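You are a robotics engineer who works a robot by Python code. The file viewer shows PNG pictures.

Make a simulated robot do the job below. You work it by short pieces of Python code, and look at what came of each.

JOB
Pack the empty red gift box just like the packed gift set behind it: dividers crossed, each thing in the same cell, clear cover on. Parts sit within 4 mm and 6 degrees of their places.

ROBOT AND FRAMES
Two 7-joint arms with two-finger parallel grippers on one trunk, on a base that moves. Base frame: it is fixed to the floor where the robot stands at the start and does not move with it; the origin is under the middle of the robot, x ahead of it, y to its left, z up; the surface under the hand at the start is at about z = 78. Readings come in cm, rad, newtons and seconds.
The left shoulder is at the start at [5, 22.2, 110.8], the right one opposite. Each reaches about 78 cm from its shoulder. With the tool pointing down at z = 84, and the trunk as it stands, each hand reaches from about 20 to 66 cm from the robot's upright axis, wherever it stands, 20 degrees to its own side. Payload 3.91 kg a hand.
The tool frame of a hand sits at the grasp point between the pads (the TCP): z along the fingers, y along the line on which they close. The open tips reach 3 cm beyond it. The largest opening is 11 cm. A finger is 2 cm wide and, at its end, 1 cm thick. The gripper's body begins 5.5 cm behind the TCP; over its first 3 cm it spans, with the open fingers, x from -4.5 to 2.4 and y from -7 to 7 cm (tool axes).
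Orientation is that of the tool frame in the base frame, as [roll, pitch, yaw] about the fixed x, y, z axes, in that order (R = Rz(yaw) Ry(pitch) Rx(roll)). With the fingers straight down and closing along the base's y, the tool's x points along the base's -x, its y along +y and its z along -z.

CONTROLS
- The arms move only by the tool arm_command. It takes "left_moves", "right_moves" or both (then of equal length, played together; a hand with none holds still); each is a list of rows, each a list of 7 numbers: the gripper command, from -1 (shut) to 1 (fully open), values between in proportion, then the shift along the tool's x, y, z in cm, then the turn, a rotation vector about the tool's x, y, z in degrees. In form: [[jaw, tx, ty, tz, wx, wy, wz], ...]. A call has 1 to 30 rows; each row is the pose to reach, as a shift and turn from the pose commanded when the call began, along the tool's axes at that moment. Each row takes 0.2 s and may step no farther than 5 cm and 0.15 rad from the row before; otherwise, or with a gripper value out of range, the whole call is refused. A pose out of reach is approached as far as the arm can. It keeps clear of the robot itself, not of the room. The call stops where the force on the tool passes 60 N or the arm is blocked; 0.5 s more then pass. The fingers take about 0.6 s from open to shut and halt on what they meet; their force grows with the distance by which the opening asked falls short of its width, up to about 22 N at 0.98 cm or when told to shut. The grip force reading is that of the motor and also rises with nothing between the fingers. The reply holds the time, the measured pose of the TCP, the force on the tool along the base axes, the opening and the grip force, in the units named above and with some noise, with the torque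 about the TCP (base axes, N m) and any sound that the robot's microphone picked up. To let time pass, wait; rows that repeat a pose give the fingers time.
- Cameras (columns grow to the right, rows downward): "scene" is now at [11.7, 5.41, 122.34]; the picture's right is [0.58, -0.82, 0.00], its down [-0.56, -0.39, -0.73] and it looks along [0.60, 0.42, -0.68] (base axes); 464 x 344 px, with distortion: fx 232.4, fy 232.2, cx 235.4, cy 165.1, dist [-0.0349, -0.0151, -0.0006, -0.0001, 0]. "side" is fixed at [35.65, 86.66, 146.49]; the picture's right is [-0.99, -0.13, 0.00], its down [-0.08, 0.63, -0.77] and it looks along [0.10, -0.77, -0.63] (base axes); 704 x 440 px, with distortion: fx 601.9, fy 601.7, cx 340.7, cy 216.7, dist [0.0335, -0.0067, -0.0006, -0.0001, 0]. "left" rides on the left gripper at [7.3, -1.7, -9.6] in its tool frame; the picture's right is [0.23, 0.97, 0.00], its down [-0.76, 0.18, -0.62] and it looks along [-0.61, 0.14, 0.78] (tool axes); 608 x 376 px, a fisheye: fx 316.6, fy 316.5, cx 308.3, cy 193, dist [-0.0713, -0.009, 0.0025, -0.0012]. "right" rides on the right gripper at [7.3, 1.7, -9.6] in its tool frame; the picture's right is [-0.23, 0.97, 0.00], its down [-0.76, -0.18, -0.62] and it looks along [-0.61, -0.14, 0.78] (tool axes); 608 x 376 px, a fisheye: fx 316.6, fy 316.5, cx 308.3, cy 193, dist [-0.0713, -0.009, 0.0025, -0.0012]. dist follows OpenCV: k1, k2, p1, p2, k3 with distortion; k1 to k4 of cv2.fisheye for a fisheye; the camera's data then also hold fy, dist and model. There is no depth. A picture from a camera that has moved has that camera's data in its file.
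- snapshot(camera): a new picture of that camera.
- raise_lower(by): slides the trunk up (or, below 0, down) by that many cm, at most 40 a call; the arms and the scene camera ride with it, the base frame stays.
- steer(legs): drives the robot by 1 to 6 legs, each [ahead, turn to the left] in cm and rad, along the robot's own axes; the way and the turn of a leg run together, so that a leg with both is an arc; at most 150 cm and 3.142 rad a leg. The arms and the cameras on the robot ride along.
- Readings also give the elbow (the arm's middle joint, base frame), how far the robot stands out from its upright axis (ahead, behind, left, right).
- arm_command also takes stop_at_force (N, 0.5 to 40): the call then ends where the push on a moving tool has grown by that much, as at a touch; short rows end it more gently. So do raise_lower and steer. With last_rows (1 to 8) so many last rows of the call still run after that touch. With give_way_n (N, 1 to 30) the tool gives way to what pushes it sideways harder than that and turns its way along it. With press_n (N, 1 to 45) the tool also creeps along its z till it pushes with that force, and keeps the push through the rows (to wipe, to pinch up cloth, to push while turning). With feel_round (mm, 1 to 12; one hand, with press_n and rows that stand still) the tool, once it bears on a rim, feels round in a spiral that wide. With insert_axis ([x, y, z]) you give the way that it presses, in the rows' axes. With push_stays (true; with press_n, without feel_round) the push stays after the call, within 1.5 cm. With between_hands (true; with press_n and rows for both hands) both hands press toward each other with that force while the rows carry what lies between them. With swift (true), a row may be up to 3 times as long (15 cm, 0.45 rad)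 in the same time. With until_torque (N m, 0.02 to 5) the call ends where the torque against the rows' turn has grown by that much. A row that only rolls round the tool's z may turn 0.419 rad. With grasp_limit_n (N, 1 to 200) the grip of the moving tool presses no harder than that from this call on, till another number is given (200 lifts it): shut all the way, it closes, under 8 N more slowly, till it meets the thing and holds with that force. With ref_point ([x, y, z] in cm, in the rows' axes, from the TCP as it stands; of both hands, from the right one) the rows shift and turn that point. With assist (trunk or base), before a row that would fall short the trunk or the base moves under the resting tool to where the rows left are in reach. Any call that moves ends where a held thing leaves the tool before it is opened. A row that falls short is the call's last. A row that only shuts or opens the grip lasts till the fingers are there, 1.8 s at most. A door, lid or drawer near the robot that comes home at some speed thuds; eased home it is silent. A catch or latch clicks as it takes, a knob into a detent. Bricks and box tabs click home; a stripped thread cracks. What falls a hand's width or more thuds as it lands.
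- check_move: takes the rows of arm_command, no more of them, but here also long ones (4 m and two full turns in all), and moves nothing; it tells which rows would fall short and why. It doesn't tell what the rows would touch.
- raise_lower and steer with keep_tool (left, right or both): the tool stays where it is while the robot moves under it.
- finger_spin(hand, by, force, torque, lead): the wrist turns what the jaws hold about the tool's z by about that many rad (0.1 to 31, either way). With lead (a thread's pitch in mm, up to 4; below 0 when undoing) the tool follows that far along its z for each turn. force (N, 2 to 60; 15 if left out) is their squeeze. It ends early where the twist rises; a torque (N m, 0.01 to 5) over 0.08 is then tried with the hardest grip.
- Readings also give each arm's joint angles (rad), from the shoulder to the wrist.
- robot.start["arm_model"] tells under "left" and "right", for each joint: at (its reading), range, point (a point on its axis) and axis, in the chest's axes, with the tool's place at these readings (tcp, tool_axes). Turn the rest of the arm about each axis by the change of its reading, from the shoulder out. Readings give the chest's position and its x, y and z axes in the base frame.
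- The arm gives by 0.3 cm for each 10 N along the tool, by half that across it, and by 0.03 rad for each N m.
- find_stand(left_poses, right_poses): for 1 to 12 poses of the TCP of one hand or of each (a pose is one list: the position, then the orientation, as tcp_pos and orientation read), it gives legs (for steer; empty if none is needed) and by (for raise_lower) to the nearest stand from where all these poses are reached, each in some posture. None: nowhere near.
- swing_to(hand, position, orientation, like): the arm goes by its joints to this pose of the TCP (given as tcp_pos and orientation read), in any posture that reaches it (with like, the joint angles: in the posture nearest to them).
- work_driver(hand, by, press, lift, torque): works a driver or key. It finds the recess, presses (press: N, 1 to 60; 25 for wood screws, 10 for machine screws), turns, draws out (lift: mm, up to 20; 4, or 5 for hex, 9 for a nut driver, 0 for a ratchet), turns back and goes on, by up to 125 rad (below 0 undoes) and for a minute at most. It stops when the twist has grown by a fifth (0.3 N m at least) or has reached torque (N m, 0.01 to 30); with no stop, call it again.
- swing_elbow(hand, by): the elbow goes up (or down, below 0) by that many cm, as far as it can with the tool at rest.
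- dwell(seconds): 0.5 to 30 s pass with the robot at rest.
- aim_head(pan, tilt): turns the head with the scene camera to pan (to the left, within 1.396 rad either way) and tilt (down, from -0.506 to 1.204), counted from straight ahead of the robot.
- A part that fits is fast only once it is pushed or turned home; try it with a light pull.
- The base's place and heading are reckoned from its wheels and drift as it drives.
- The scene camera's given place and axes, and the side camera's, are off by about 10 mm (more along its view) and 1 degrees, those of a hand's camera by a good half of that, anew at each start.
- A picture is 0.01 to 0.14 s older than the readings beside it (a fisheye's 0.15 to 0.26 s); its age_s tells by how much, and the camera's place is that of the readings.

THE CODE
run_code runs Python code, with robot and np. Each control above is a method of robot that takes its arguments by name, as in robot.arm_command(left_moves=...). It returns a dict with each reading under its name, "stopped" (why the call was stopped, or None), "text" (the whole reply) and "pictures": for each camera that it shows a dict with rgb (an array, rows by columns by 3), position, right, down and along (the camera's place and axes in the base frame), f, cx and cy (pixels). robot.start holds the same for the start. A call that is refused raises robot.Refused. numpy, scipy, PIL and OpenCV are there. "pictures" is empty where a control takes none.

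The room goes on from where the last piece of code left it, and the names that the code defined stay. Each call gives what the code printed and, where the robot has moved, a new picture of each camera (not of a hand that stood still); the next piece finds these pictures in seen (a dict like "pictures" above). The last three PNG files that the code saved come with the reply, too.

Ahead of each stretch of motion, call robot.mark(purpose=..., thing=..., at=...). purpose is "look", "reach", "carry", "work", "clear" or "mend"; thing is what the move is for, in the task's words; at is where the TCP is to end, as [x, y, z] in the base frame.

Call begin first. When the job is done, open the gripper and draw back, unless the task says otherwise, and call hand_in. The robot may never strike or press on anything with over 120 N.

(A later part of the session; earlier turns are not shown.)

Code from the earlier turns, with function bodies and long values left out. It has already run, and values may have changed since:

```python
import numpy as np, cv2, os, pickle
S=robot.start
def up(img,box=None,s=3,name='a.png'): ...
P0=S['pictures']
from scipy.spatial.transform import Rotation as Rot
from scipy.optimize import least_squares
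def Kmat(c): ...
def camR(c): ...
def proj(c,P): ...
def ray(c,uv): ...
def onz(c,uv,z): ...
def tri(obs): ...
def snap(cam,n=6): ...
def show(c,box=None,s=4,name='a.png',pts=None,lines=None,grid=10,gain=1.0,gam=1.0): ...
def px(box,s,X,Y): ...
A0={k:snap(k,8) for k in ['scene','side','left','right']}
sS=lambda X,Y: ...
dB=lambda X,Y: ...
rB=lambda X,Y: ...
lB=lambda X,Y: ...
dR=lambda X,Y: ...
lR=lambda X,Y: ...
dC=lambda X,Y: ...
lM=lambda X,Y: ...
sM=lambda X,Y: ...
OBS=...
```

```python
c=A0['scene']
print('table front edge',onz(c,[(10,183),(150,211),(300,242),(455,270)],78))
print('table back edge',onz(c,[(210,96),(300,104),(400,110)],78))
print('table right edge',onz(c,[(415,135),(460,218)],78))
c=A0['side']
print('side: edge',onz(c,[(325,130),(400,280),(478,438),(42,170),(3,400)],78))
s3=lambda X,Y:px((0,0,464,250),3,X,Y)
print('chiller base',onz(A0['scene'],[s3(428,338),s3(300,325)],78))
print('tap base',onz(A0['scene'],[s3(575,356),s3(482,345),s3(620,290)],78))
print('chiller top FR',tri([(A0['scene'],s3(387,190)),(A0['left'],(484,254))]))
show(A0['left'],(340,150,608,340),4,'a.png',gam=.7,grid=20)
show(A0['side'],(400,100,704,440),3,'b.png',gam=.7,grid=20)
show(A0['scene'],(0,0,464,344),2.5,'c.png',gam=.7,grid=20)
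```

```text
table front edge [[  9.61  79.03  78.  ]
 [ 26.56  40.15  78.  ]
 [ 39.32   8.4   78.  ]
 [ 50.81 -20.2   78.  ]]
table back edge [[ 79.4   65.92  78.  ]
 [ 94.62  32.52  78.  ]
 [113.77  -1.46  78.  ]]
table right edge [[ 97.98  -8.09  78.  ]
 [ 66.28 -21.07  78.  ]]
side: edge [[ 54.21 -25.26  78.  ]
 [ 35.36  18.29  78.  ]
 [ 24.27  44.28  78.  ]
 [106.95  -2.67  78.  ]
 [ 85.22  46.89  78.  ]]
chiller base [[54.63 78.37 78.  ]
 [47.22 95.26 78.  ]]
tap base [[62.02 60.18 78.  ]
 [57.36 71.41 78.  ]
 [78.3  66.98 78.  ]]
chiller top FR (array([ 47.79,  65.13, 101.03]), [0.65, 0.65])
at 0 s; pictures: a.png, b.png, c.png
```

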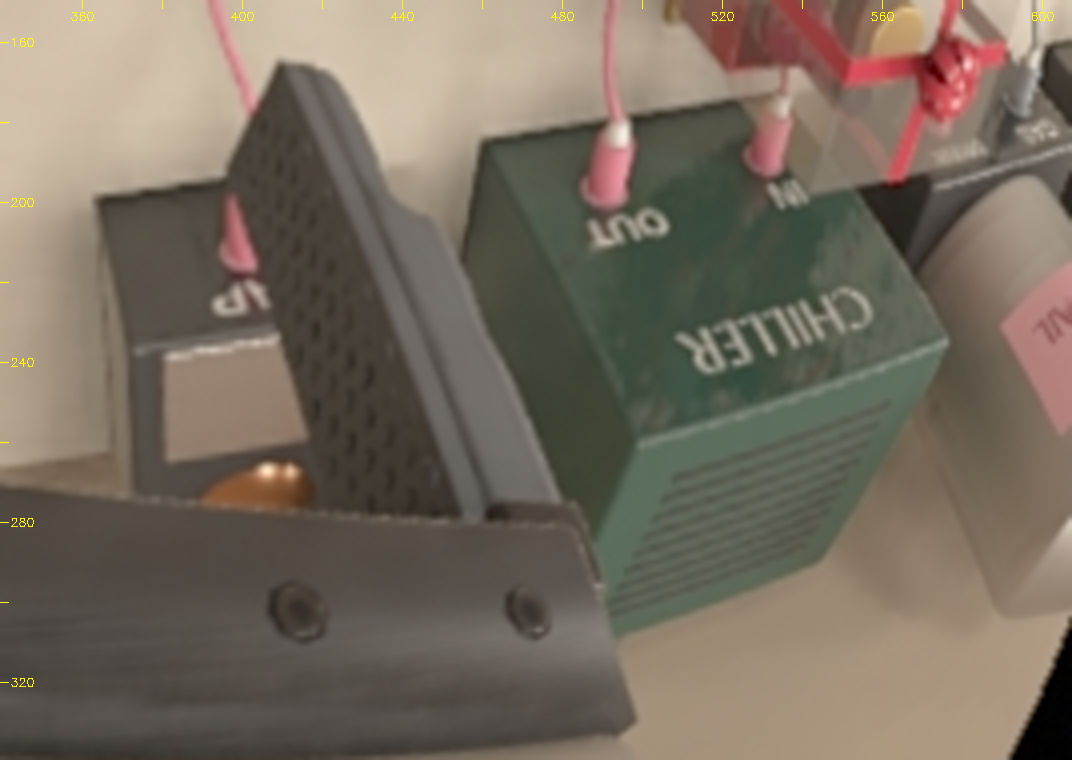

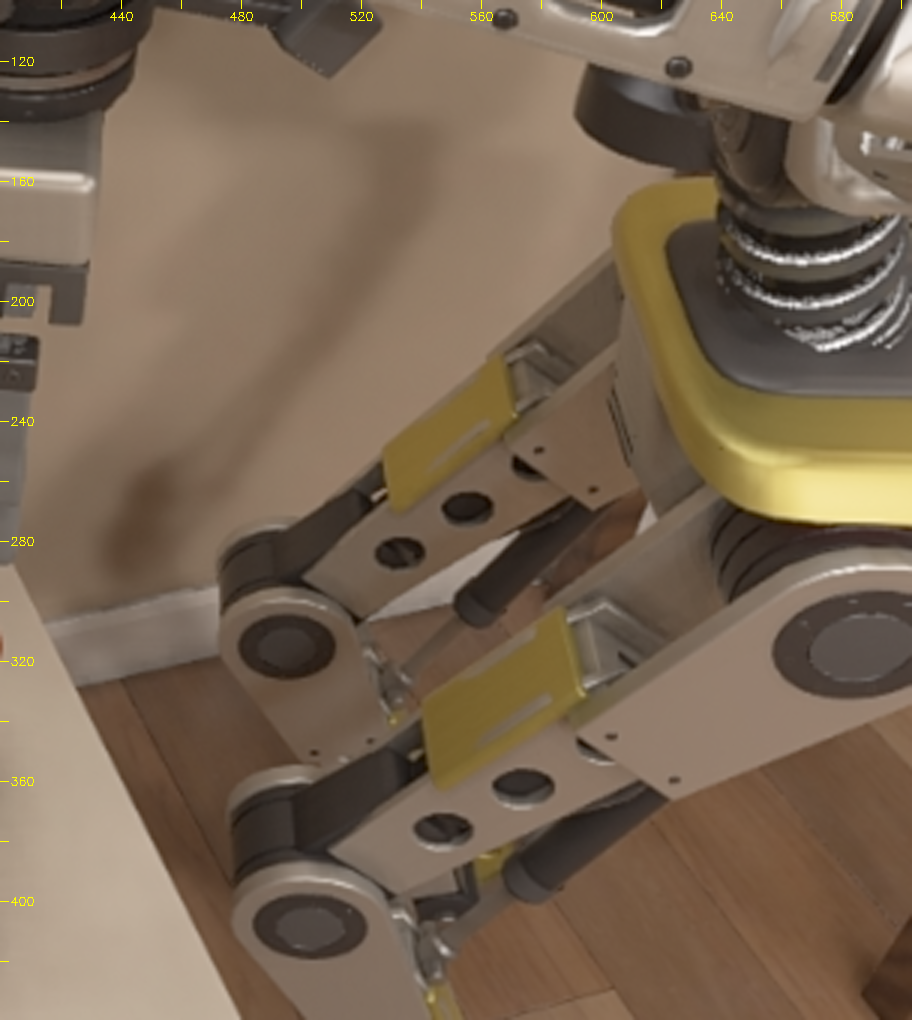

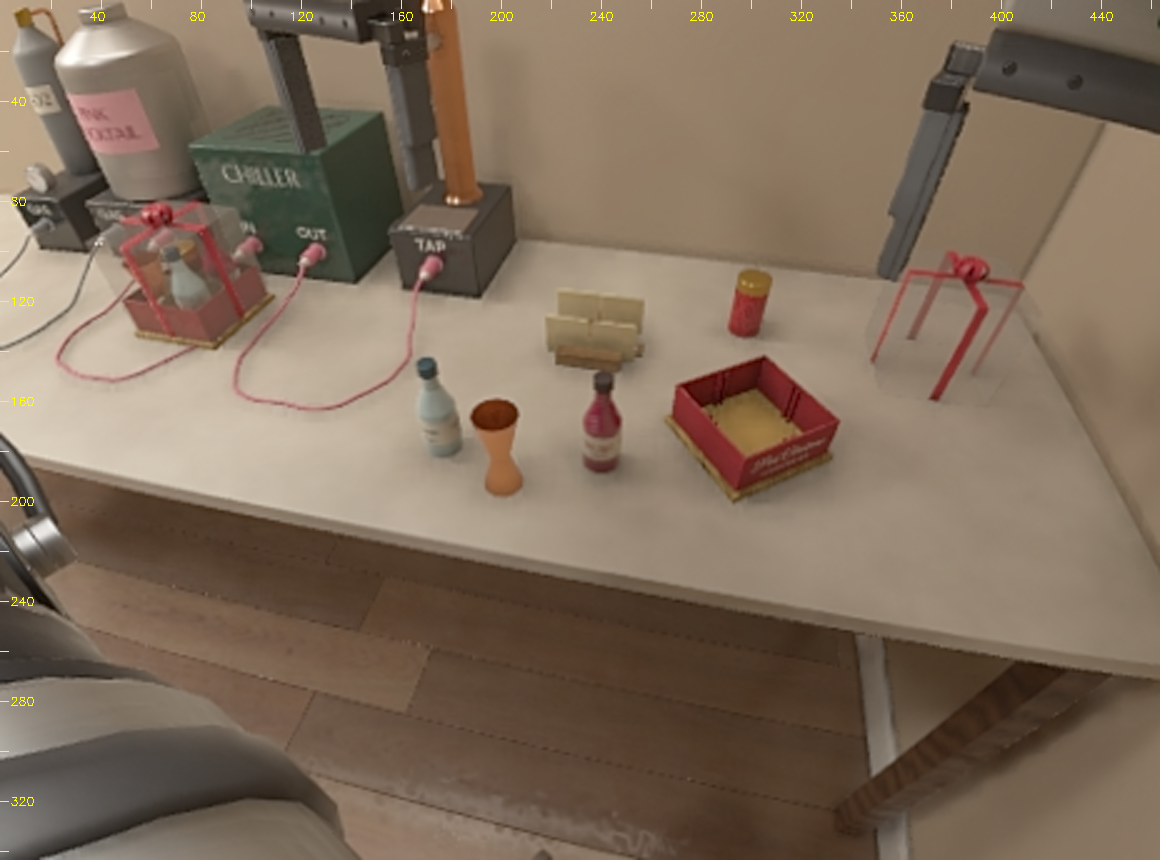

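```python
TH=np.radians(23.0); U=np.array([np.cos(TH),np.sin(TH),0]); V=np.array([-np.sin(TH),np.cos(TH),0])
def uv(p): p=np.array(p,float); return np.array([p[:2]@U[:2],p[:2]@V[:2]])
def xy(u,v,z): return U*u+V*v+np.array([0,0,z])
def ony(c,p,y):
    r=ray(c,p)[0]; return c['position']+r*(y-c['position'][1])/r[1]
c=A0['side']
print('waist',ony(c,(668,200),0))
for y in (8,12,15): print(y,'pelvis front',ony(c,(635,255),y),'knee',ony(c,(503,408),y),'hip',ony(c,(688,315),y),'thigh cover',ony(c,(590,325),y))
for y in (-5,-8,-12): print(y,'pelvis front',ony(c,(604,172),y),'knee',ony(c,(495,315),y))
AM=S['arm_model']
def fk(hand,q):
    m=AM[hand]; R=np.eye(3); t=np.zeros(3); pts=[]
    for i in range(7):
        a=np.array(m['axis'][i]); a=a/np.linalg.norm(a); p=np.array(m['point'][i])
        pts.append(R@p+t)
        Ri=Rot.from_rotvec(a*(q[i]-m['at'][i])).as_matrix()
        t=R@(p-Ri@p)+t; R=R@Ri
    return R@np.array(m['tcp'])+t, R@np.array(m['tool_axes']).T, pts
def Rdown(az):  # tool x azimuth (deg, base), fingers down
    a=np.radians(az); x=np.array([np.cos(a),np.sin(a),0]); z=np.array([0,0,-1.]); return np.c_[x,np.cross(z,x),z]
def ik(hand,p,R,q0,chest,Rc):
    pl=Rc.T@(np.array(p)-chest); Rl=Rc.T@R; rg=np.array(AM[hand]['range'])
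    def f(q):
        a,b,_=fk(hand,q); return np.r_[a-pl,20*Rot.from_matrix(b.T@Rl).as_rotvec(),0.05*(q-q0)]
    s=least_squares(f,np.clip(q0,rg[:,0]+.03,rg[:,1]-.03),bounds=(rg[:,0]+.02,rg[:,1]-.02))
    return s.x,np.linalg.norm(s.fun[:6]),Rc@fk(hand,s.x)[2][3]+chest
for (su,sv,hd,dz) in [(20,8,32,0),(20,8,32,6),(21,8,40,4)]:
    chest=xy(su,sv,110.8+dz); Rc=Rot.from_euler('z',hd,degrees=True).as_matrix()
    print('stand',su,sv,hd,dz)
    for n,p,az in [('d1',xy(68.7,12.4,85),113),('d2',xy(74.6,12.4,85),113),('d2up',xy(74.6,12.4,94),113),('box',xy(58.9,-6.8,85),151.5),('box',xy(58.9,-6.8,85),61.5),('boxup',xy(58.9,-6.8,108),151.5),('jar',xy(79,-5.9,87),150),('cover',xy(76,-28.1,94),100),('coverup',xy(76,-28.1,104),100),('rose',xy(52.9,7.7,91),150),('jig',xy(48.2,16.5,88),150),('tonic',xy(51.2,24,91),150),('tonicup',xy(51.2,24,103),150)]:
        q,e,el=ik('right',p,Rdown(az),np.array(AM['right']['at']),chest,Rc)
        print(' ',n,q,round(e,2),uv(el),el[2].round(1))
```

```text
waist [-7.71  0.   84.47]
8 pelvis front [-2.38  8.   78.67] knee [11.    8.   32.05] hip [-14.86   8.    65.97] thigh cover [ 0.2   8.   60.86]
12 pelvis front [-0.45 12.   82.12] knee [12.26 12.   37.87] hip [-12.29  12.    70.06] thigh cover [ 2.   12.   65.21]
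15 pelvis front [ 1.   15.   84.71] knee [13.2  15.   42.23] hip [-10.36  15.    73.14] thigh cover [ 3.36 15.   68.48]
-5 pelvis front [ 1.86 -5.   85.81] knee [14.17 -5.   46.79]
-8 pelvis front [ 0.76 -8.   83.82] knee [13.47 -8.   43.52]
-12 pelvis front [ -0.72 -12.    81.17] knee [ 12.53 -12.    39.17]
stand 20 8 32 0
  d1 [ 1.42  0.26 -1.57  1.35 -1.71  1.5  -0.32] 0.0 [ 57.88 -14.26] 106.3
  d2 [ 1.45  0.15 -1.6   1.01 -1.65  1.47 -0.55] 0.0 [ 57.93 -10.96] 107.1
  d2up [ 1.61  0.16 -1.56  1.04 -1.55  1.61 -0.54] 0.0 [ 58.16 -11.3 ] 111.9
  box [ 1.38  0.99 -1.6   2.13 -1.76  1.47 -0.94] 0.0 [ 49.56 -33.91] 107.3
  box [ 1.29  0.99 -1.49  2.13 -1.79  1.52  0.63] 0.0 [ 49.26 -33.94] 106.0
  boxup [ 1.89  0.92 -1.38  2.   -1.19  1.89 -0.93] 0.0 [ 50.13 -32.54] 117.3
  jar [ 1.48  0.58 -1.57  1.15 -1.62  1.49 -1.49] 0.0 [ 56.27 -23.53] 108.4
  cover [ 1.6   1.07 -1.53  1.24 -1.58  1.63 -1.01] 0.0 [ 48.16 -35.51] 111.3
  coverup [ 1.79  1.01 -1.48  1.15 -1.58  1.86 -1.04] 0.0 [ 49.06 -34.33] 114.7
  rose [ 1.5   0.48 -1.53  2.12 -1.62  1.61 -0.43] 0.0 [ 57.18 -20.83] 109.0
  jig [ 1.42  0.14 -1.58  1.96 -1.72  1.6  -0.24] 0.0 [ 57.81 -10.71] 106.4
  tonic [ 1.56 -0.08 -1.58  1.6  -1.58  1.56 -0.38] 0.0 [56.89 -4.3 ] 110.4
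  tonicup [ 1.87 -0.08 -1.49  1.53 -1.28  1.64 -0.43] 0.0 [55.56 -4.43] 119.5
stand 20 8 32 6
  d1 [ 1.3   0.23 -1.6   1.28 -1.8   1.41 -0.35] 0.0 [ 57.19 -13.6 ] 109.0
  d2 [ 1.34  0.11 -1.63  0.91 -1.7   1.37 -0.59] 0.0 [57.27 -9.89] 110.0
  d2up [ 1.5   0.16 -1.58  1.03 -1.62  1.51 -0.54] 0.0 [ 58.1  -11.22] 114.7
  box [ 1.25  0.96 -1.65  2.06 -1.9   1.36 -0.94] 0.0 [ 49.57 -33.28] 110.7
  box [ 1.09  0.96 -1.46  2.06 -1.95  1.45  0.59] 0.0 [ 48.6  -33.42] 108.3
  boxup [ 1.76  0.97 -1.42  2.09 -1.32  1.78 -0.93] 0.0 [ 49.93 -33.47] 120.6
  jar [ 1.38  0.55 -1.6   1.08 -1.66  1.38 -1.51] 0.0 [ 56.21 -22.68] 111.7
  cover [ 1.49  1.07 -1.57  1.24 -1.59  1.49 -1.02] 0.0 [ 48.19 -35.45] 115.4
  coverup [ 1.67  1.06 -1.51  1.22 -1.58  1.73 -1.02] 0.0 [ 48.39 -35.24] 118.5
  rose [ 1.33  0.48 -1.57  2.09 -1.81  1.58 -0.46] 0.0 [ 56.44 -20.95] 110.2
  jig [ 1.25  0.15 -1.62  1.92 -1.91  1.59 -0.29] 0.0 [ 56.59 -11.12] 107.2
  tonic [ 1.4  -0.08 -1.63  1.58 -1.74  1.52 -0.39] 0.0 [56.44 -4.33] 111.7
  tonicup [ 1.72 -0.08 -1.54  1.59 -1.42  1.59 -0.39] 0.0 [56.57 -4.35] 121.2
stand 21 8 40 4
  d1 [ 1.3   0.47 -1.54  1.53 -1.81  1.47 -0.2 ] 0.0 [ 61.  -15.2] 107.5
  d2 [ 1.35  0.39 -1.58  1.24 -1.74  1.42 -0.41] 0.0 [ 61.44 -12.87] 108.6
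  d2up [ 1.52  0.42 -1.55  1.32 -1.62  1.56 -0.38] 0.0 [ 62.02 -13.57] 113.4
  box [ 1.29  1.19 -1.69  2.24 -1.89  1.35 -0.86] 0.0 [ 51.93 -33.91] 111.0
  box [ 1.19  1.19 -1.58  2.24 -1.9   1.38  0.7 ] 0.0 [ 51.55 -34.05] 110.1
  boxup [ 1.84  1.18 -1.39  2.22 -1.22  1.84 -0.85] 0.0 [ 52.25 -33.61] 118.6
  jar [ 1.4   0.84 -1.59  1.37 -1.66  1.4  -1.38] 0.0 [ 58.47 -25.55] 111.1
  cover [ 1.54  1.36 -1.6   1.44 -1.57  1.52 -0.97] 0.0 [ 48.52 -36.8 ] 114.5
  coverup [ 1.72  1.33 -1.48  1.4  -1.58  1.81 -0.98] 0.0 [ 49.16 -36.33] 116.3
  rose [ 1.35  0.64 -1.54  2.25 -1.77  1.6  -0.32] 0.0 [ 60.39 -20.17] 109.4
  jig [ 1.26  0.27 -1.58  2.07 -1.88  1.63 -0.13] 0.0 [60.62 -9.53] 105.8
  tonic [ 1.42  0.07 -1.59  1.74 -1.72  1.57 -0.25] 0.0 [60.53 -3.31] 110.4
  tonicup [ 1.77  0.07 -1.53  1.73 -1.36  1.6  -0.26] 0.0 [60.25 -3.38] 120.8
at 0 s; pictures: none, as the robot has not moved
```

```python
LOG=[]
def rep(r):
    global last
    last=r; LOG.append({k:v for k,v in r.items() if k!='pictures'})
    print('stopped:',r['stopped'])
    print(r['text'])
robot.mark(purpose='reach',thing='dividers and gift box',at=[46.5,36.6,112])
r=robot.steer(legs=[[2.5,1.0],[17.8,-0.44]]); rep(r)
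r=robot.aim_head(pan=-0.3,tilt=0.85); rep(r)
```

```text
stopped: None
t: 4.5
left_tcp_pos: [21.51, 69.44, 110.63]
left_orientation: [-3.14, -0.001, -2.558]
left_contact_force: [0.0, -0.4, 0.4]
left_ft_torque: [0.0, 0.04, 0.01]
left_opening: 10.99
left_grip_force: 0.0
left_joint angles: [-0.117, 2.072, 0.328, 1.688, 2.091, -1.684, 0.26]
left_elbow: [-5.35, 58.74, 125.35]
right_tcp_pos: [46.6, 37.82, 112.2]
right_orientation: [-3.14, 0.0, -2.556]
right_contact_force: [0.9, 0.4, -0.6]
right_ft_torque: [-0.01, 0.02, 0.0]
right_opening: 10.99
right_grip_force: 0.0
right_joint angles: [1.902, 0.12, -1.309, 1.395, -1.281, 1.913, -1.775]
right_elbow: [55.06, 12.23, 120.83]
trunk travel left (down, up): [-35.0, 13.2]
robot x, y, heading: [13.64, 14.02, 0.582]
stands out: [44.8, 29.3, 54.8, 30.3]
chest position: [14.22, 13.92, 110.75]
chest axes: [[0.835, 0.5503, -0.0003], [-0.5503, 0.835, 0.0001], [0.0003, 0.0001, 1.0]]
head pan, tilt: [0.613, 0.747]
stopped: None
t: 6.2
left_tcp_pos: [21.55, 69.46, 110.64]
left_orientation: [-3.14, -0.001, -2.558]
left_contact_force: [0.1, -1.0, 0.3]
left_ft_torque: [-0.01, -0.05, 0.02]
left_opening: 10.99
left_grip_force: 0.0
left_joint angles: [-0.117, 2.072, 0.328, 1.688, 2.091, -1.684, 0.26]
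left_elbow: [-5.06, 58.8, 125.19]
right_tcp_pos: [46.61, 37.82, 112.22]
right_orientation: [-3.141, -0.001, -2.561]
right_contact_force: [-0.5, 0.5, 0.5]
right_ft_torque: [0.0, 0.01, 0.0]
right_opening: 10.99
right_grip_force: 0.0
right_joint angles: [1.902, 0.122, -1.309, 1.395, -1.281, 1.913, -1.775]
right_elbow: [55.05, 12.08, 121.07]
trunk travel left (down, up): [-35.0, 13.2]
robot x, y, heading: [13.67, 14.05, 0.582]
stands out: [44.8, 29.3, 54.8, 30.3]
chest position: [14.23, 13.94, 110.75]
chest axes: [[0.8352, 0.55, 0.0], [-0.55, 0.8352, 0.0], [0.0, 0.0, 1.0]]
head pan, tilt: [-0.3, 0.848]
at 6 s; pictures: scene, right, left, side
```

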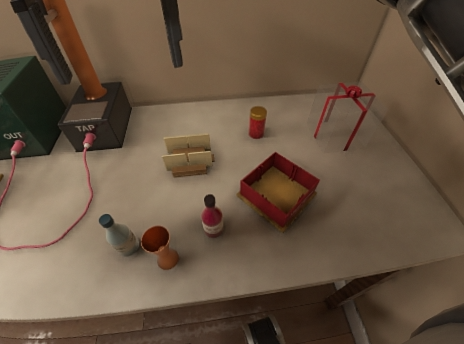

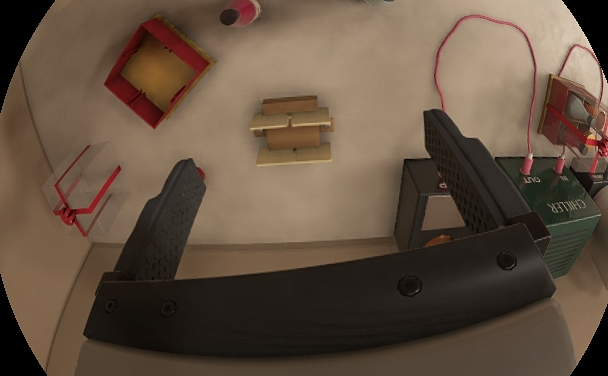

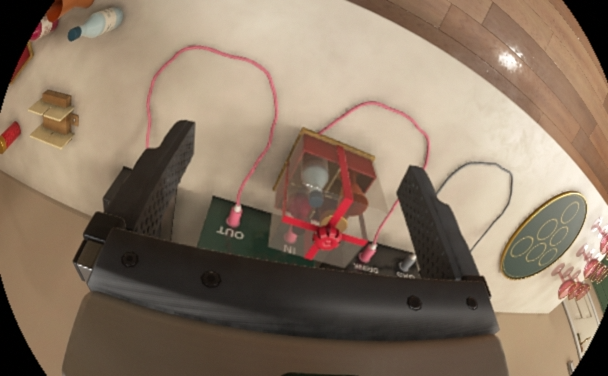

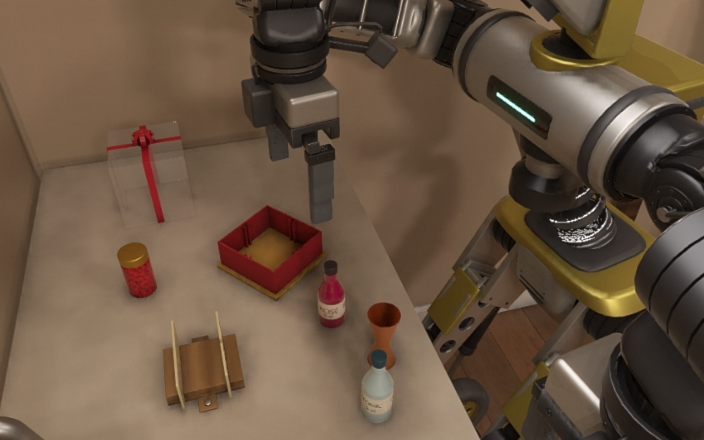

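```python
A1={k:snap(k,8) for k in ['scene','side','left','right']}
show(A1['left'],(260,115,400,275),7,'a.png',gam=.8)
show(A1['right'],(90,0,230,140),8,'b.png',gam=.7)
show(A1['right'],(235,85,350,175),10,'c.png',gam=.7)
for k in A1: print(k,A1[k]['position'],uv(A1[k]['position']))
```

```text
scene [ 25.99  18.61 121.42] [31.2   6.98]
side [ 35.65  86.66 146.49] [66.68 65.84]
left [ 16.32  64.18 120.23] [40.1 52.7]
right [ 39.72  35.24 121.72] [50.33 16.92]
at 6 s; pictures: a.png, b.png, c.png
```

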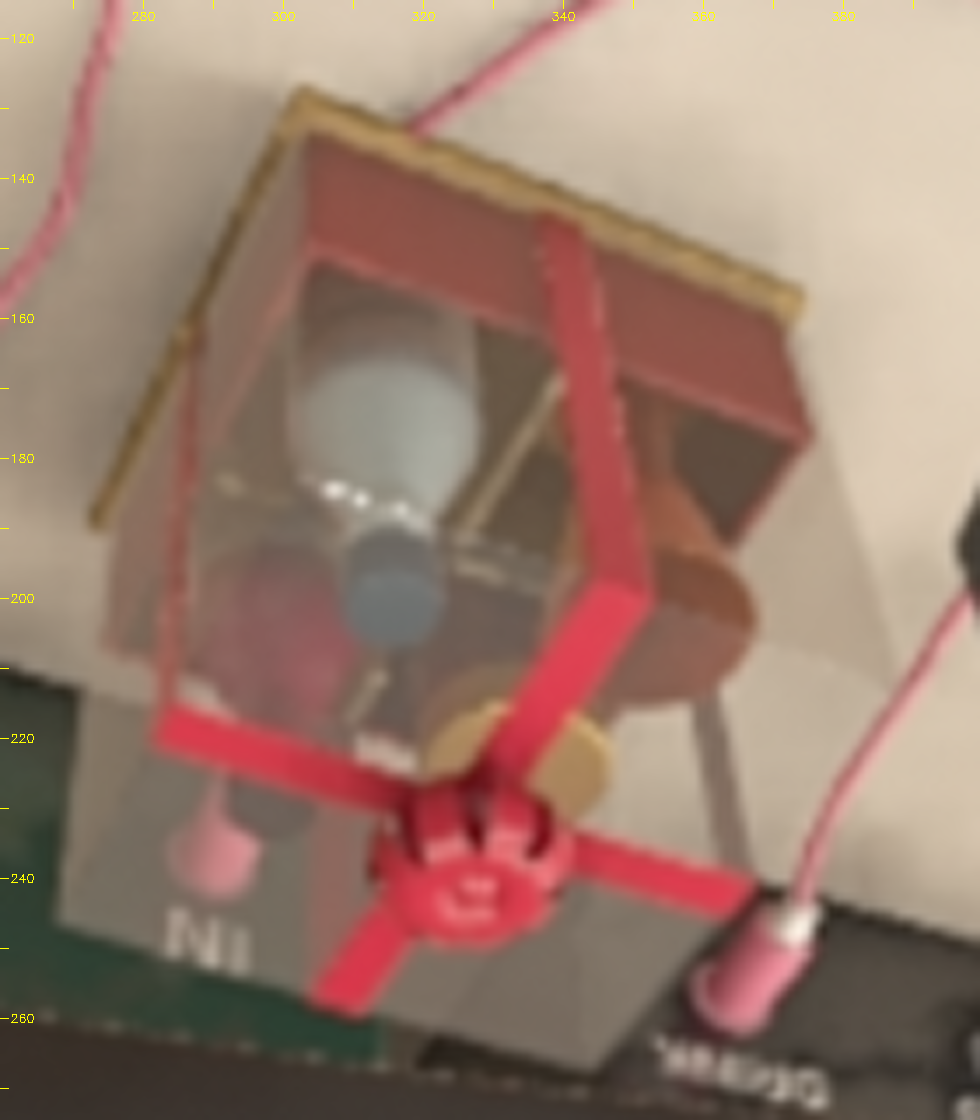

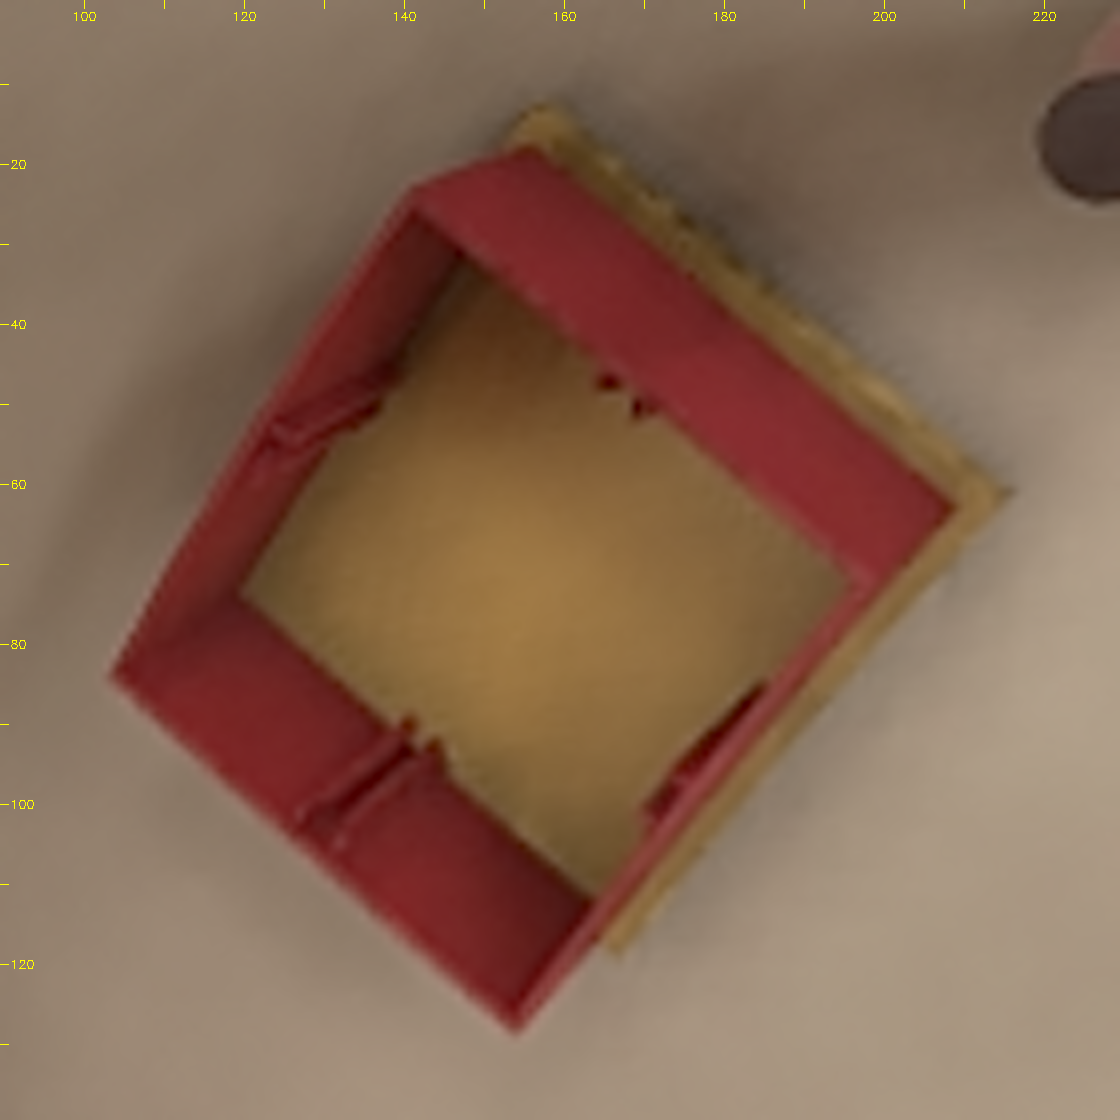

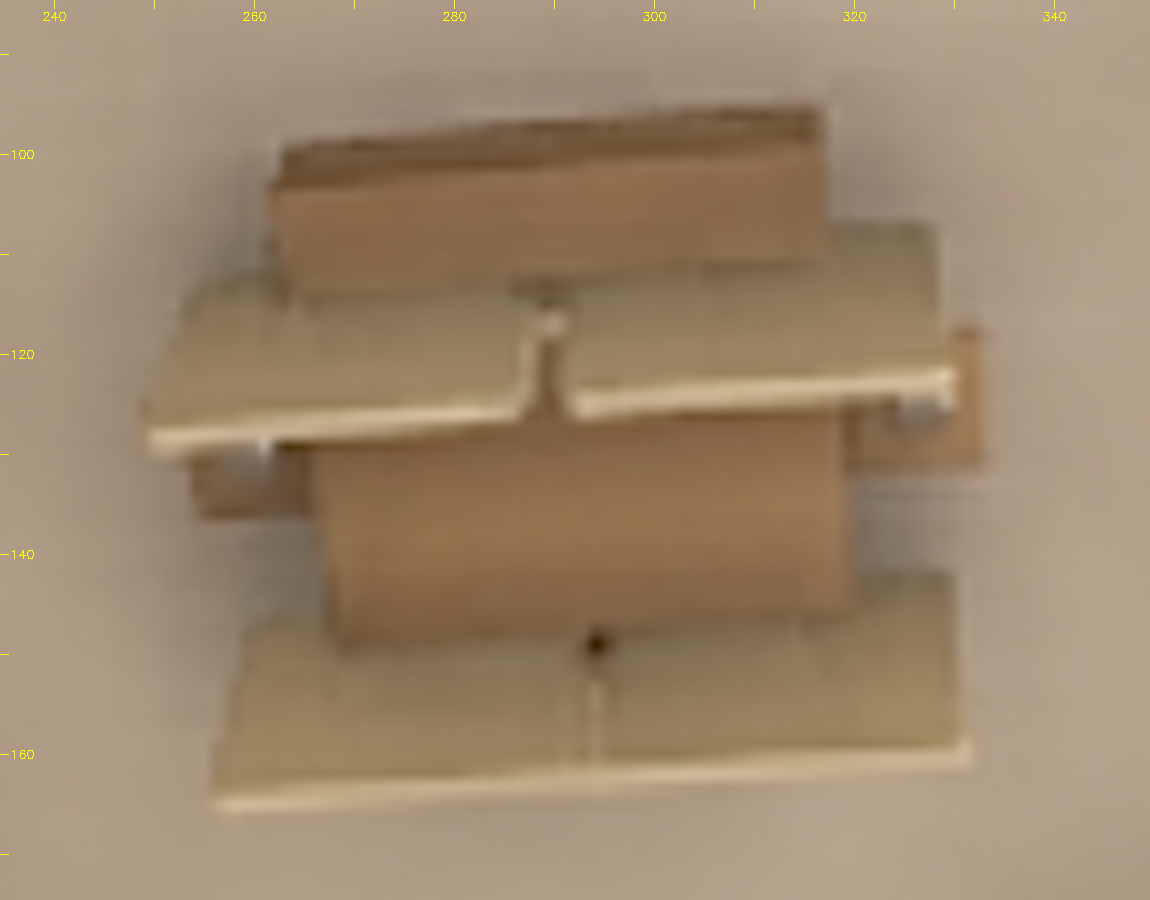

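```python
l1=lambda X,Y:px((260,115,400,275),7,X,Y)
for n,a,b in [('plnear',lM(165,102),l1(303,88)),('plleft',lM(520,128),l1(805,292)),('plright',lM(88,603),l1(92,525)),('topleft',lM(620,250),l1(815,438)),('topnear',lM(312,240),l1(312,250)),('bow',lM(660,722),l1(472,870))]:
    p,e=tri([(A0['left'],a),(A1['left'],b)]); print(n,p,uv(p),e)
r=robot.snapshot(camera='right'); print(r.keys()); print(r['text'])
def state(hand,n=8):
    ps=[];Rs=[]
    for i in range(n):
        r=robot.snapshot(camera=hand)
        if hand+'_tcp_pos' not in r: raise Exception('no readings')
        ps.append(r[hand+'_tcp_pos']); Rs.append(Rot.from_euler('xyz',r[hand+'_orientation']).as_quat())
    return np.mean(ps,0),Rot.from_quat(Rs).mean().as_matrix()
```

```text
plnear [33.56 80.84 73.35] [62.48 61.3 ] [0.46, 0.46]
plleft [28.31 93.65 73.47] [62.65 75.15] [0.59, 0.59]
plright [46.89 86.42 73.04] [76.93 61.22] [0.32, 0.32]
topleft [29.33 94.04 78.43] [63.75 75.1 ] [0.56, 0.56]
topnear [34.08 81.79 79.15] [63.33 61.97] [0.45, 0.45]
bow [37.8  90.65 88.92] [70.22 68.67] [0.39, 0.39]
dict_keys(['stopped', 'text', 'taken', 'pictures'])
taken
at 6 s; pictures: none, as the robot has not moved
```

```python
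for n,a,b in [('plnear',lM(165,102),l1(303,88)),('plleft',lM(520,128),l1(805,292)),('plright',lM(88,603),l1(92,525))]:
    print(n,uv(onz(A0['left'],a,78)[0]),uv(onz(A1['left'],b,78)[0]))
r1=lambda X,Y:px((90,0,230,140),8,X,Y)
r1R=lambda X,Y:px((235,85,350,175),10,X,Y)
for n,a in [('near',r1(410,190)),('right',r1(106,678)),('far',r1(517,1037)),('left',r1(876,577))]:
    print(n,onz(A1['right'],a,83.6)[0])
for n,a in [('d1R',r1R(146,439)),('d1L',r1R(955,377)),('d2R',r1R(213,805)),('d2L',r1R(972,752))]:
    print(n,onz(A1['right'],a,84.2)[0])
show(A1['scene'],(150,95,330,245),7,'a.png',gam=.7)
show(A1['scene'],(90,185,240,280),8,'b.png',gam=.7)
show(A1['left'],(0,0,140,165),7,'c.png',gam=.8)
```

```text
plnear [61.02 57.96] [59.81 60.39]
plleft [61.34 70.66] [59.88 72.83]
plright [73.74 57.66] [72.69 60.28]
near [49.13 15.25 83.6 ]
right [59.43  9.82 83.6 ]
far [64.86 20.21 83.6 ]
left [54.37 25.59 83.6 ]
d1R [60.22 34.32 84.2 ]
d1L [55.74 44.16 84.2 ]
d2R [65.66 36.74 84.2 ]
d2L [61.11 46.62 84.2 ]
at 6 s; pictures: a.png, b.png, c.png
```

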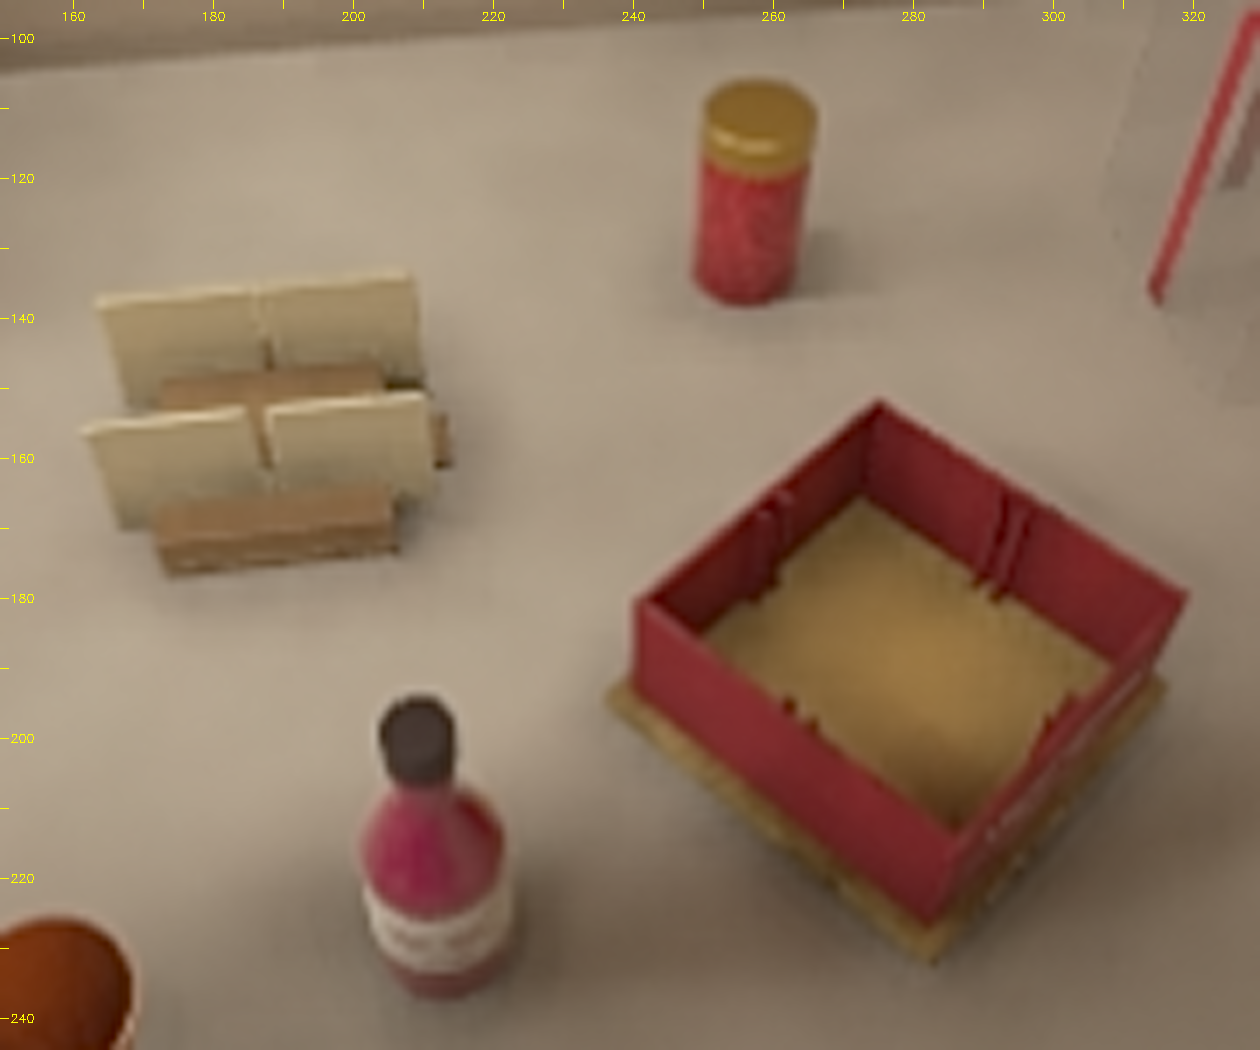

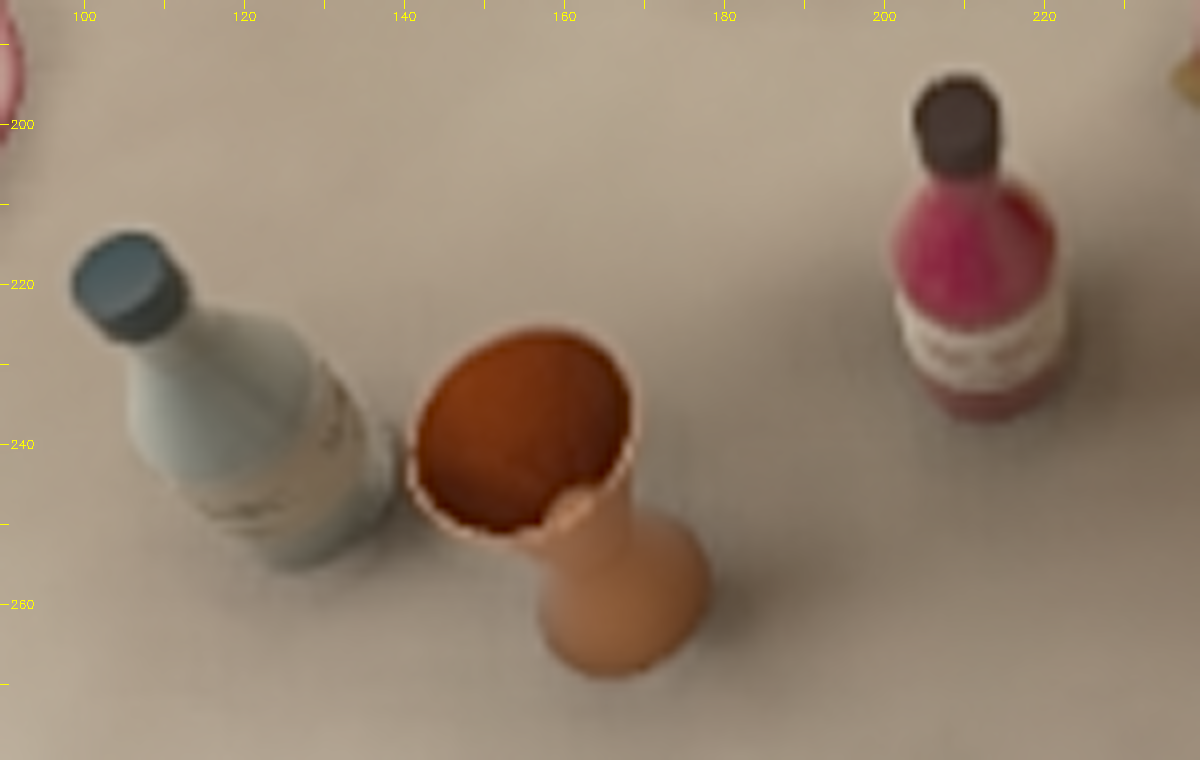

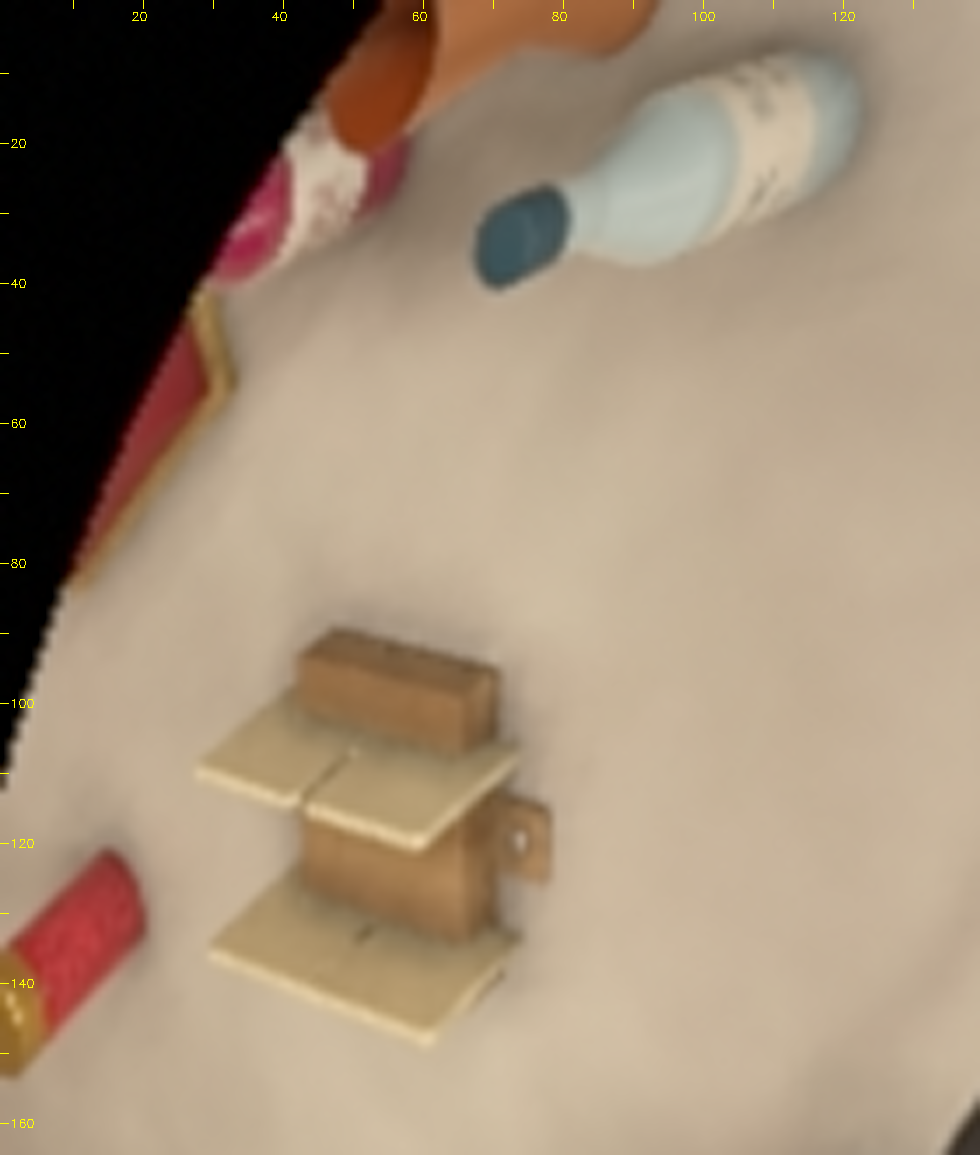

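```python
def pose_of(r,hand): return np.array(r[hand+'_tcp_pos'],float),Rot.from_euler('xyz',r[hand+'_orientation']).as_matrix()
# nominal hand-eye
HE={}
for h in ['left','right']:
    p,R=pose_of(S,h); c=P0[h]
    print(h,R.T@(c['position']-p),R.T@camR(c))
    p,R=pose_of(last,h); c=A1[h]
    HE[h]=(R.T@(c['position']-p),R.T@camR(c)); print(HE[h])
def vcam(h,p,R):
    c=dict(A1[h]); c['position']=p+R@HE[h][0]; Rc=R@HE[h][1]; c['right'],c['down'],c['along']=Rc.T; return c
chest=np.array(last['chest position']); Rch=np.array(last['chest axes']).T
shL=chest+Rch@np.array([5,22.2,0])
pL,RL=pose_of(last,'left')
tgt=xy(66.3,72.3,81); ctr=xy(66.3,66.6,84)
def cost(x):
    p=x[:3]; R=Rot.from_rotvec(x[3:]).as_matrix()@RL; c=vcam('left',p,R)
    w=p-19*R[:,2]; d=c['position']-tgt; D=np.linalg.norm(d); inc=d@V/D
    q=proj(c,ctr)[0]
    return np.r_[5*max(0,np.linalg.norm(w-shL)-56.5),200*max(0,0.36-inc),0.3*(D-30),0.1*max(0,abs(q[0]-300)-30),0.1*max(0,abs(q[1]-140)-40),3*max(0,98-p[2]),0.1*(p-pL),3*x[3:]]
s=least_squares(cost,np.r_[xy(45,80,102),0,0,-.7]); x=s.x
pLook=x[:3]; RLook=Rot.from_rotvec(x[3:]).as_matrix()@RL; c=vcam('left',pLook,RLook)
print(uv(pLook),pLook,np.degrees(x[3:]),uv(c['position']),c['position'][2],proj(c,[tgt,ctr]),(c['position']-tgt)@V,np.linalg.norm(c['position']-tgt))
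def rows_from(p0,R0,poses,jaws):
    out=[]
    for (p,R),j in zip(poses,jaws):
        out.append([float(np.clip(j,-1,1))]+[float(v) for v in R0.T@(p-p0)]+[float(v) for v in np.degrees(Rot.from_matrix(R0.T@R).as_rotvec())])
    return out
def path(p0,R0,wps,vmax=3.6,wmax=0.13,blend=3.0,nmin=2):
    """wps: list of (p,R); corners rounded; eased start and stop. returns poses and their path fractions"""
    P=[np.array(p0,float)]+[np.array(w[0],float) for w in wps]; Rs=[R0]+[w[1] for w in wps]
    rv=[Rot.from_matrix(R@R0.T).as_rotvec() for R in Rs]
    X=np.c_[np.array(P),np.array(rv)*vmax/wmax]
    pts=[X[0]]
    for i in range(1,len(X)-1):
        a,b,cc=X[i-1],X[i],X[i+1]
        la=np.linalg.norm((b-a)[:3])+1e-9; lb=np.linalg.norm((cc-b)[:3])+1e-9
        s0=b+(a-b)*min(blend/la,.5); s1=b+(cc-b)*min(blend/lb,.5)
        for t in np.linspace(0,1,12): pts.append((1-t)**2*s0+2*t*(1-t)*b+t*t*s1)
    pts.append(X[-1]); pts=np.array(pts)
    d=np.diff(pts,axis=0); dl=np.maximum(np.linalg.norm(d[:,:3],axis=1),np.linalg.norm(d[:,3:],axis=1))+1e-9
    L=np.r_[0,np.cumsum(dl)]
    for n in range(nmin,31):
        w=np.minimum(np.minimum((np.arange(n)+.7)/2.2,(n-np.arange(n)-.45)/2.8),1.0)
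        if w.max()/w.sum()*L[-1]<=vmax: break
    f=np.cumsum(w)/w.sum()
    Y=np.array([np.interp(f*L[-1],L,pts[:,k]) for k in range(6)]).T
    return [(y[:3],Rot.from_rotvec(y[3:]*wmax/vmax).as_matrix()@R0) for y in Y],f
poses,f=path(pL,RL,[(pLook,RLook)])
rows=rows_from(pL,RL,poses,[1]*len(poses)); print(len(rows))
print(robot.check_move(left_moves=rows)['text'])
```

```text
left [ 7.03 -1.69 -9.61] [[ 0.23 -0.76 -0.61]
 [ 0.97  0.18  0.14]
 [ 0.   -0.62  0.78]]
(array([ 7.28, -1.54, -9.58]), array([[ 0.23, -0.76, -0.61],
       [ 0.97,  0.18,  0.14],
       [-0.  , -0.62,  0.78]]))
right [ 7.31  1.68 -9.51] [[-0.23 -0.76 -0.61]
 [ 0.97 -0.18 -0.14]
 [ 0.   -0.62  0.78]]
(array([ 7.19,  1.62, -9.49]), array([[-0.23, -0.76, -0.61],
       [ 0.97, -0.18, -0.14],
       [-0.  , -0.63,  0.78]]))
[53.09 78.05] [18.37 92.59 97.95] [ 21.36 -28.39 -61.72] [43.53 84.24] 102.13391168520151 [[303.26  80.49]
 [267.52 128.75]] 11.943212572519952 33.28141502886891
12
every row is in reach
at 6 s; pictures: scene, side
```

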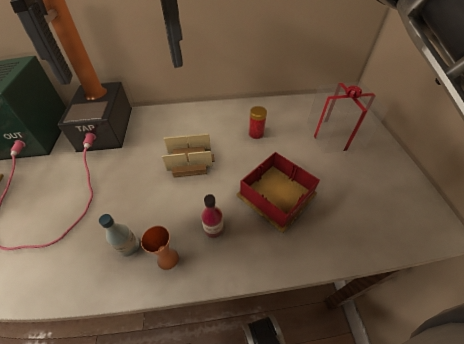

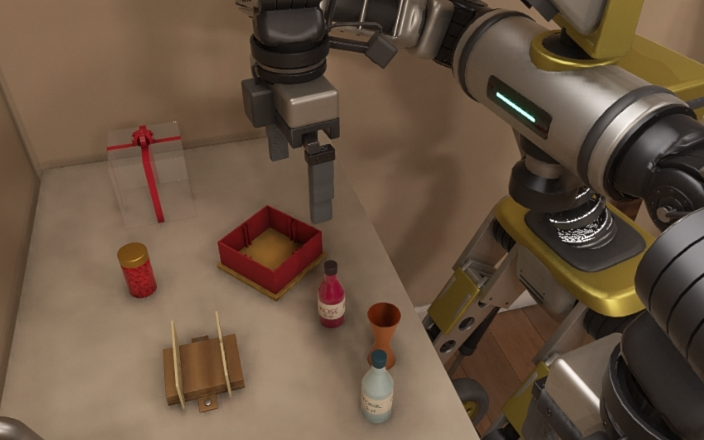

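```python
CUR={'left':pose_of(last,'left'),'right':pose_of(last,'right')}
JAW={'left':1.0,'right':1.0}
def jw(cm): return cm/11*2-1
def short(r,hand):
    global last
    last=r; LOG.append({k:v for k,v in r.items() if k!='pictures'})
    p,R=pose_of(r,hand)
    print('t',r['t'],'stopped:',r['stopped'],'| tcp',p,'az %.2f'%np.degrees(np.arctan2(R[1,0],R[0,0])),'zax',np.round(R[:,2],4)*100,'F',r[hand+'_contact_force'],'T',r[hand+'_ft_torque'],'open',r[hand+'_opening'],'grip',r[hand+'_grip_force'])
    print('   q',r[hand+'_joint angles'],'elbow uv',uv(r[hand+'_elbow']),r[hand+'_elbow'][2],'chest',r['chest position'])
    extra=[l for l in r['text'].split('\n') if not any(l.startswith(k) for k in ['t:','left_','right_','trunk','robot x','stands','chest','head'])]
    if extra: print('   ',extra)
def go(hand,wps,jaw=None,jaw_span=(0,1),hold=0,check=False,**kw):
    p0,R0=CUR[hand]
    pk={k:kw.pop(k) for k in ['vmax','wmax','blend','nmin'] if k in kw}
    poses,f=path(p0,R0,wps,**pk)
    j0=JAW[hand]; j1=j0 if jaw is None else jaw
    js=[j0+(j1-j0)*np.clip((x-jaw_span[0])/(jaw_span[1]-jaw_span[0]),0,1) for x in f]
    poses+= [poses[-1]]*hold; js+=[j1]*hold
    rows=rows_from(p0,R0,poses,js)
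    if check:
        print(len(rows),robot.check_move(**{hand+'_moves':rows})['text']); return
    r=robot.arm_command(**{hand+'_moves':rows},**kw)
    short(r,hand); JAW[hand]=j1
    CUR[hand]=(np.array(wps[-1][0],float),wps[-1][1]) if r['stopped'] is None else pose_of(r,hand)
    return r
pLook[2]=99.5
robot.mark(purpose='look',thing='packed gift set',at=[float(v) for v in pLook])
r=go('left',[(pLook,RLook)])
A2={'left':snap('left',8)}
show(A2['left'],(190,30,370,220),6,'a.png',gam=.8)
```

```text
t 9.0 stopped: None | tcp [18.3  92.66 99.48] az 144.16 zax [ 55.52   4.46 -83.05] F [0.6, 0.8, 0.7] T [0.0, 0.02, 0.02] open 10.99 grip 0.2
   q [-0.969, 1.944, 0.616, 0.656, 2.562, -1.295, -1.871] elbow uv [25.36 59.02] 116.29 chest [14.24, 13.94, 110.75]
    ["left joints allow a turn about the tool's z of: [1.222, -4.887]"]
at 9 s; pictures: scene, left, side, a.png
```

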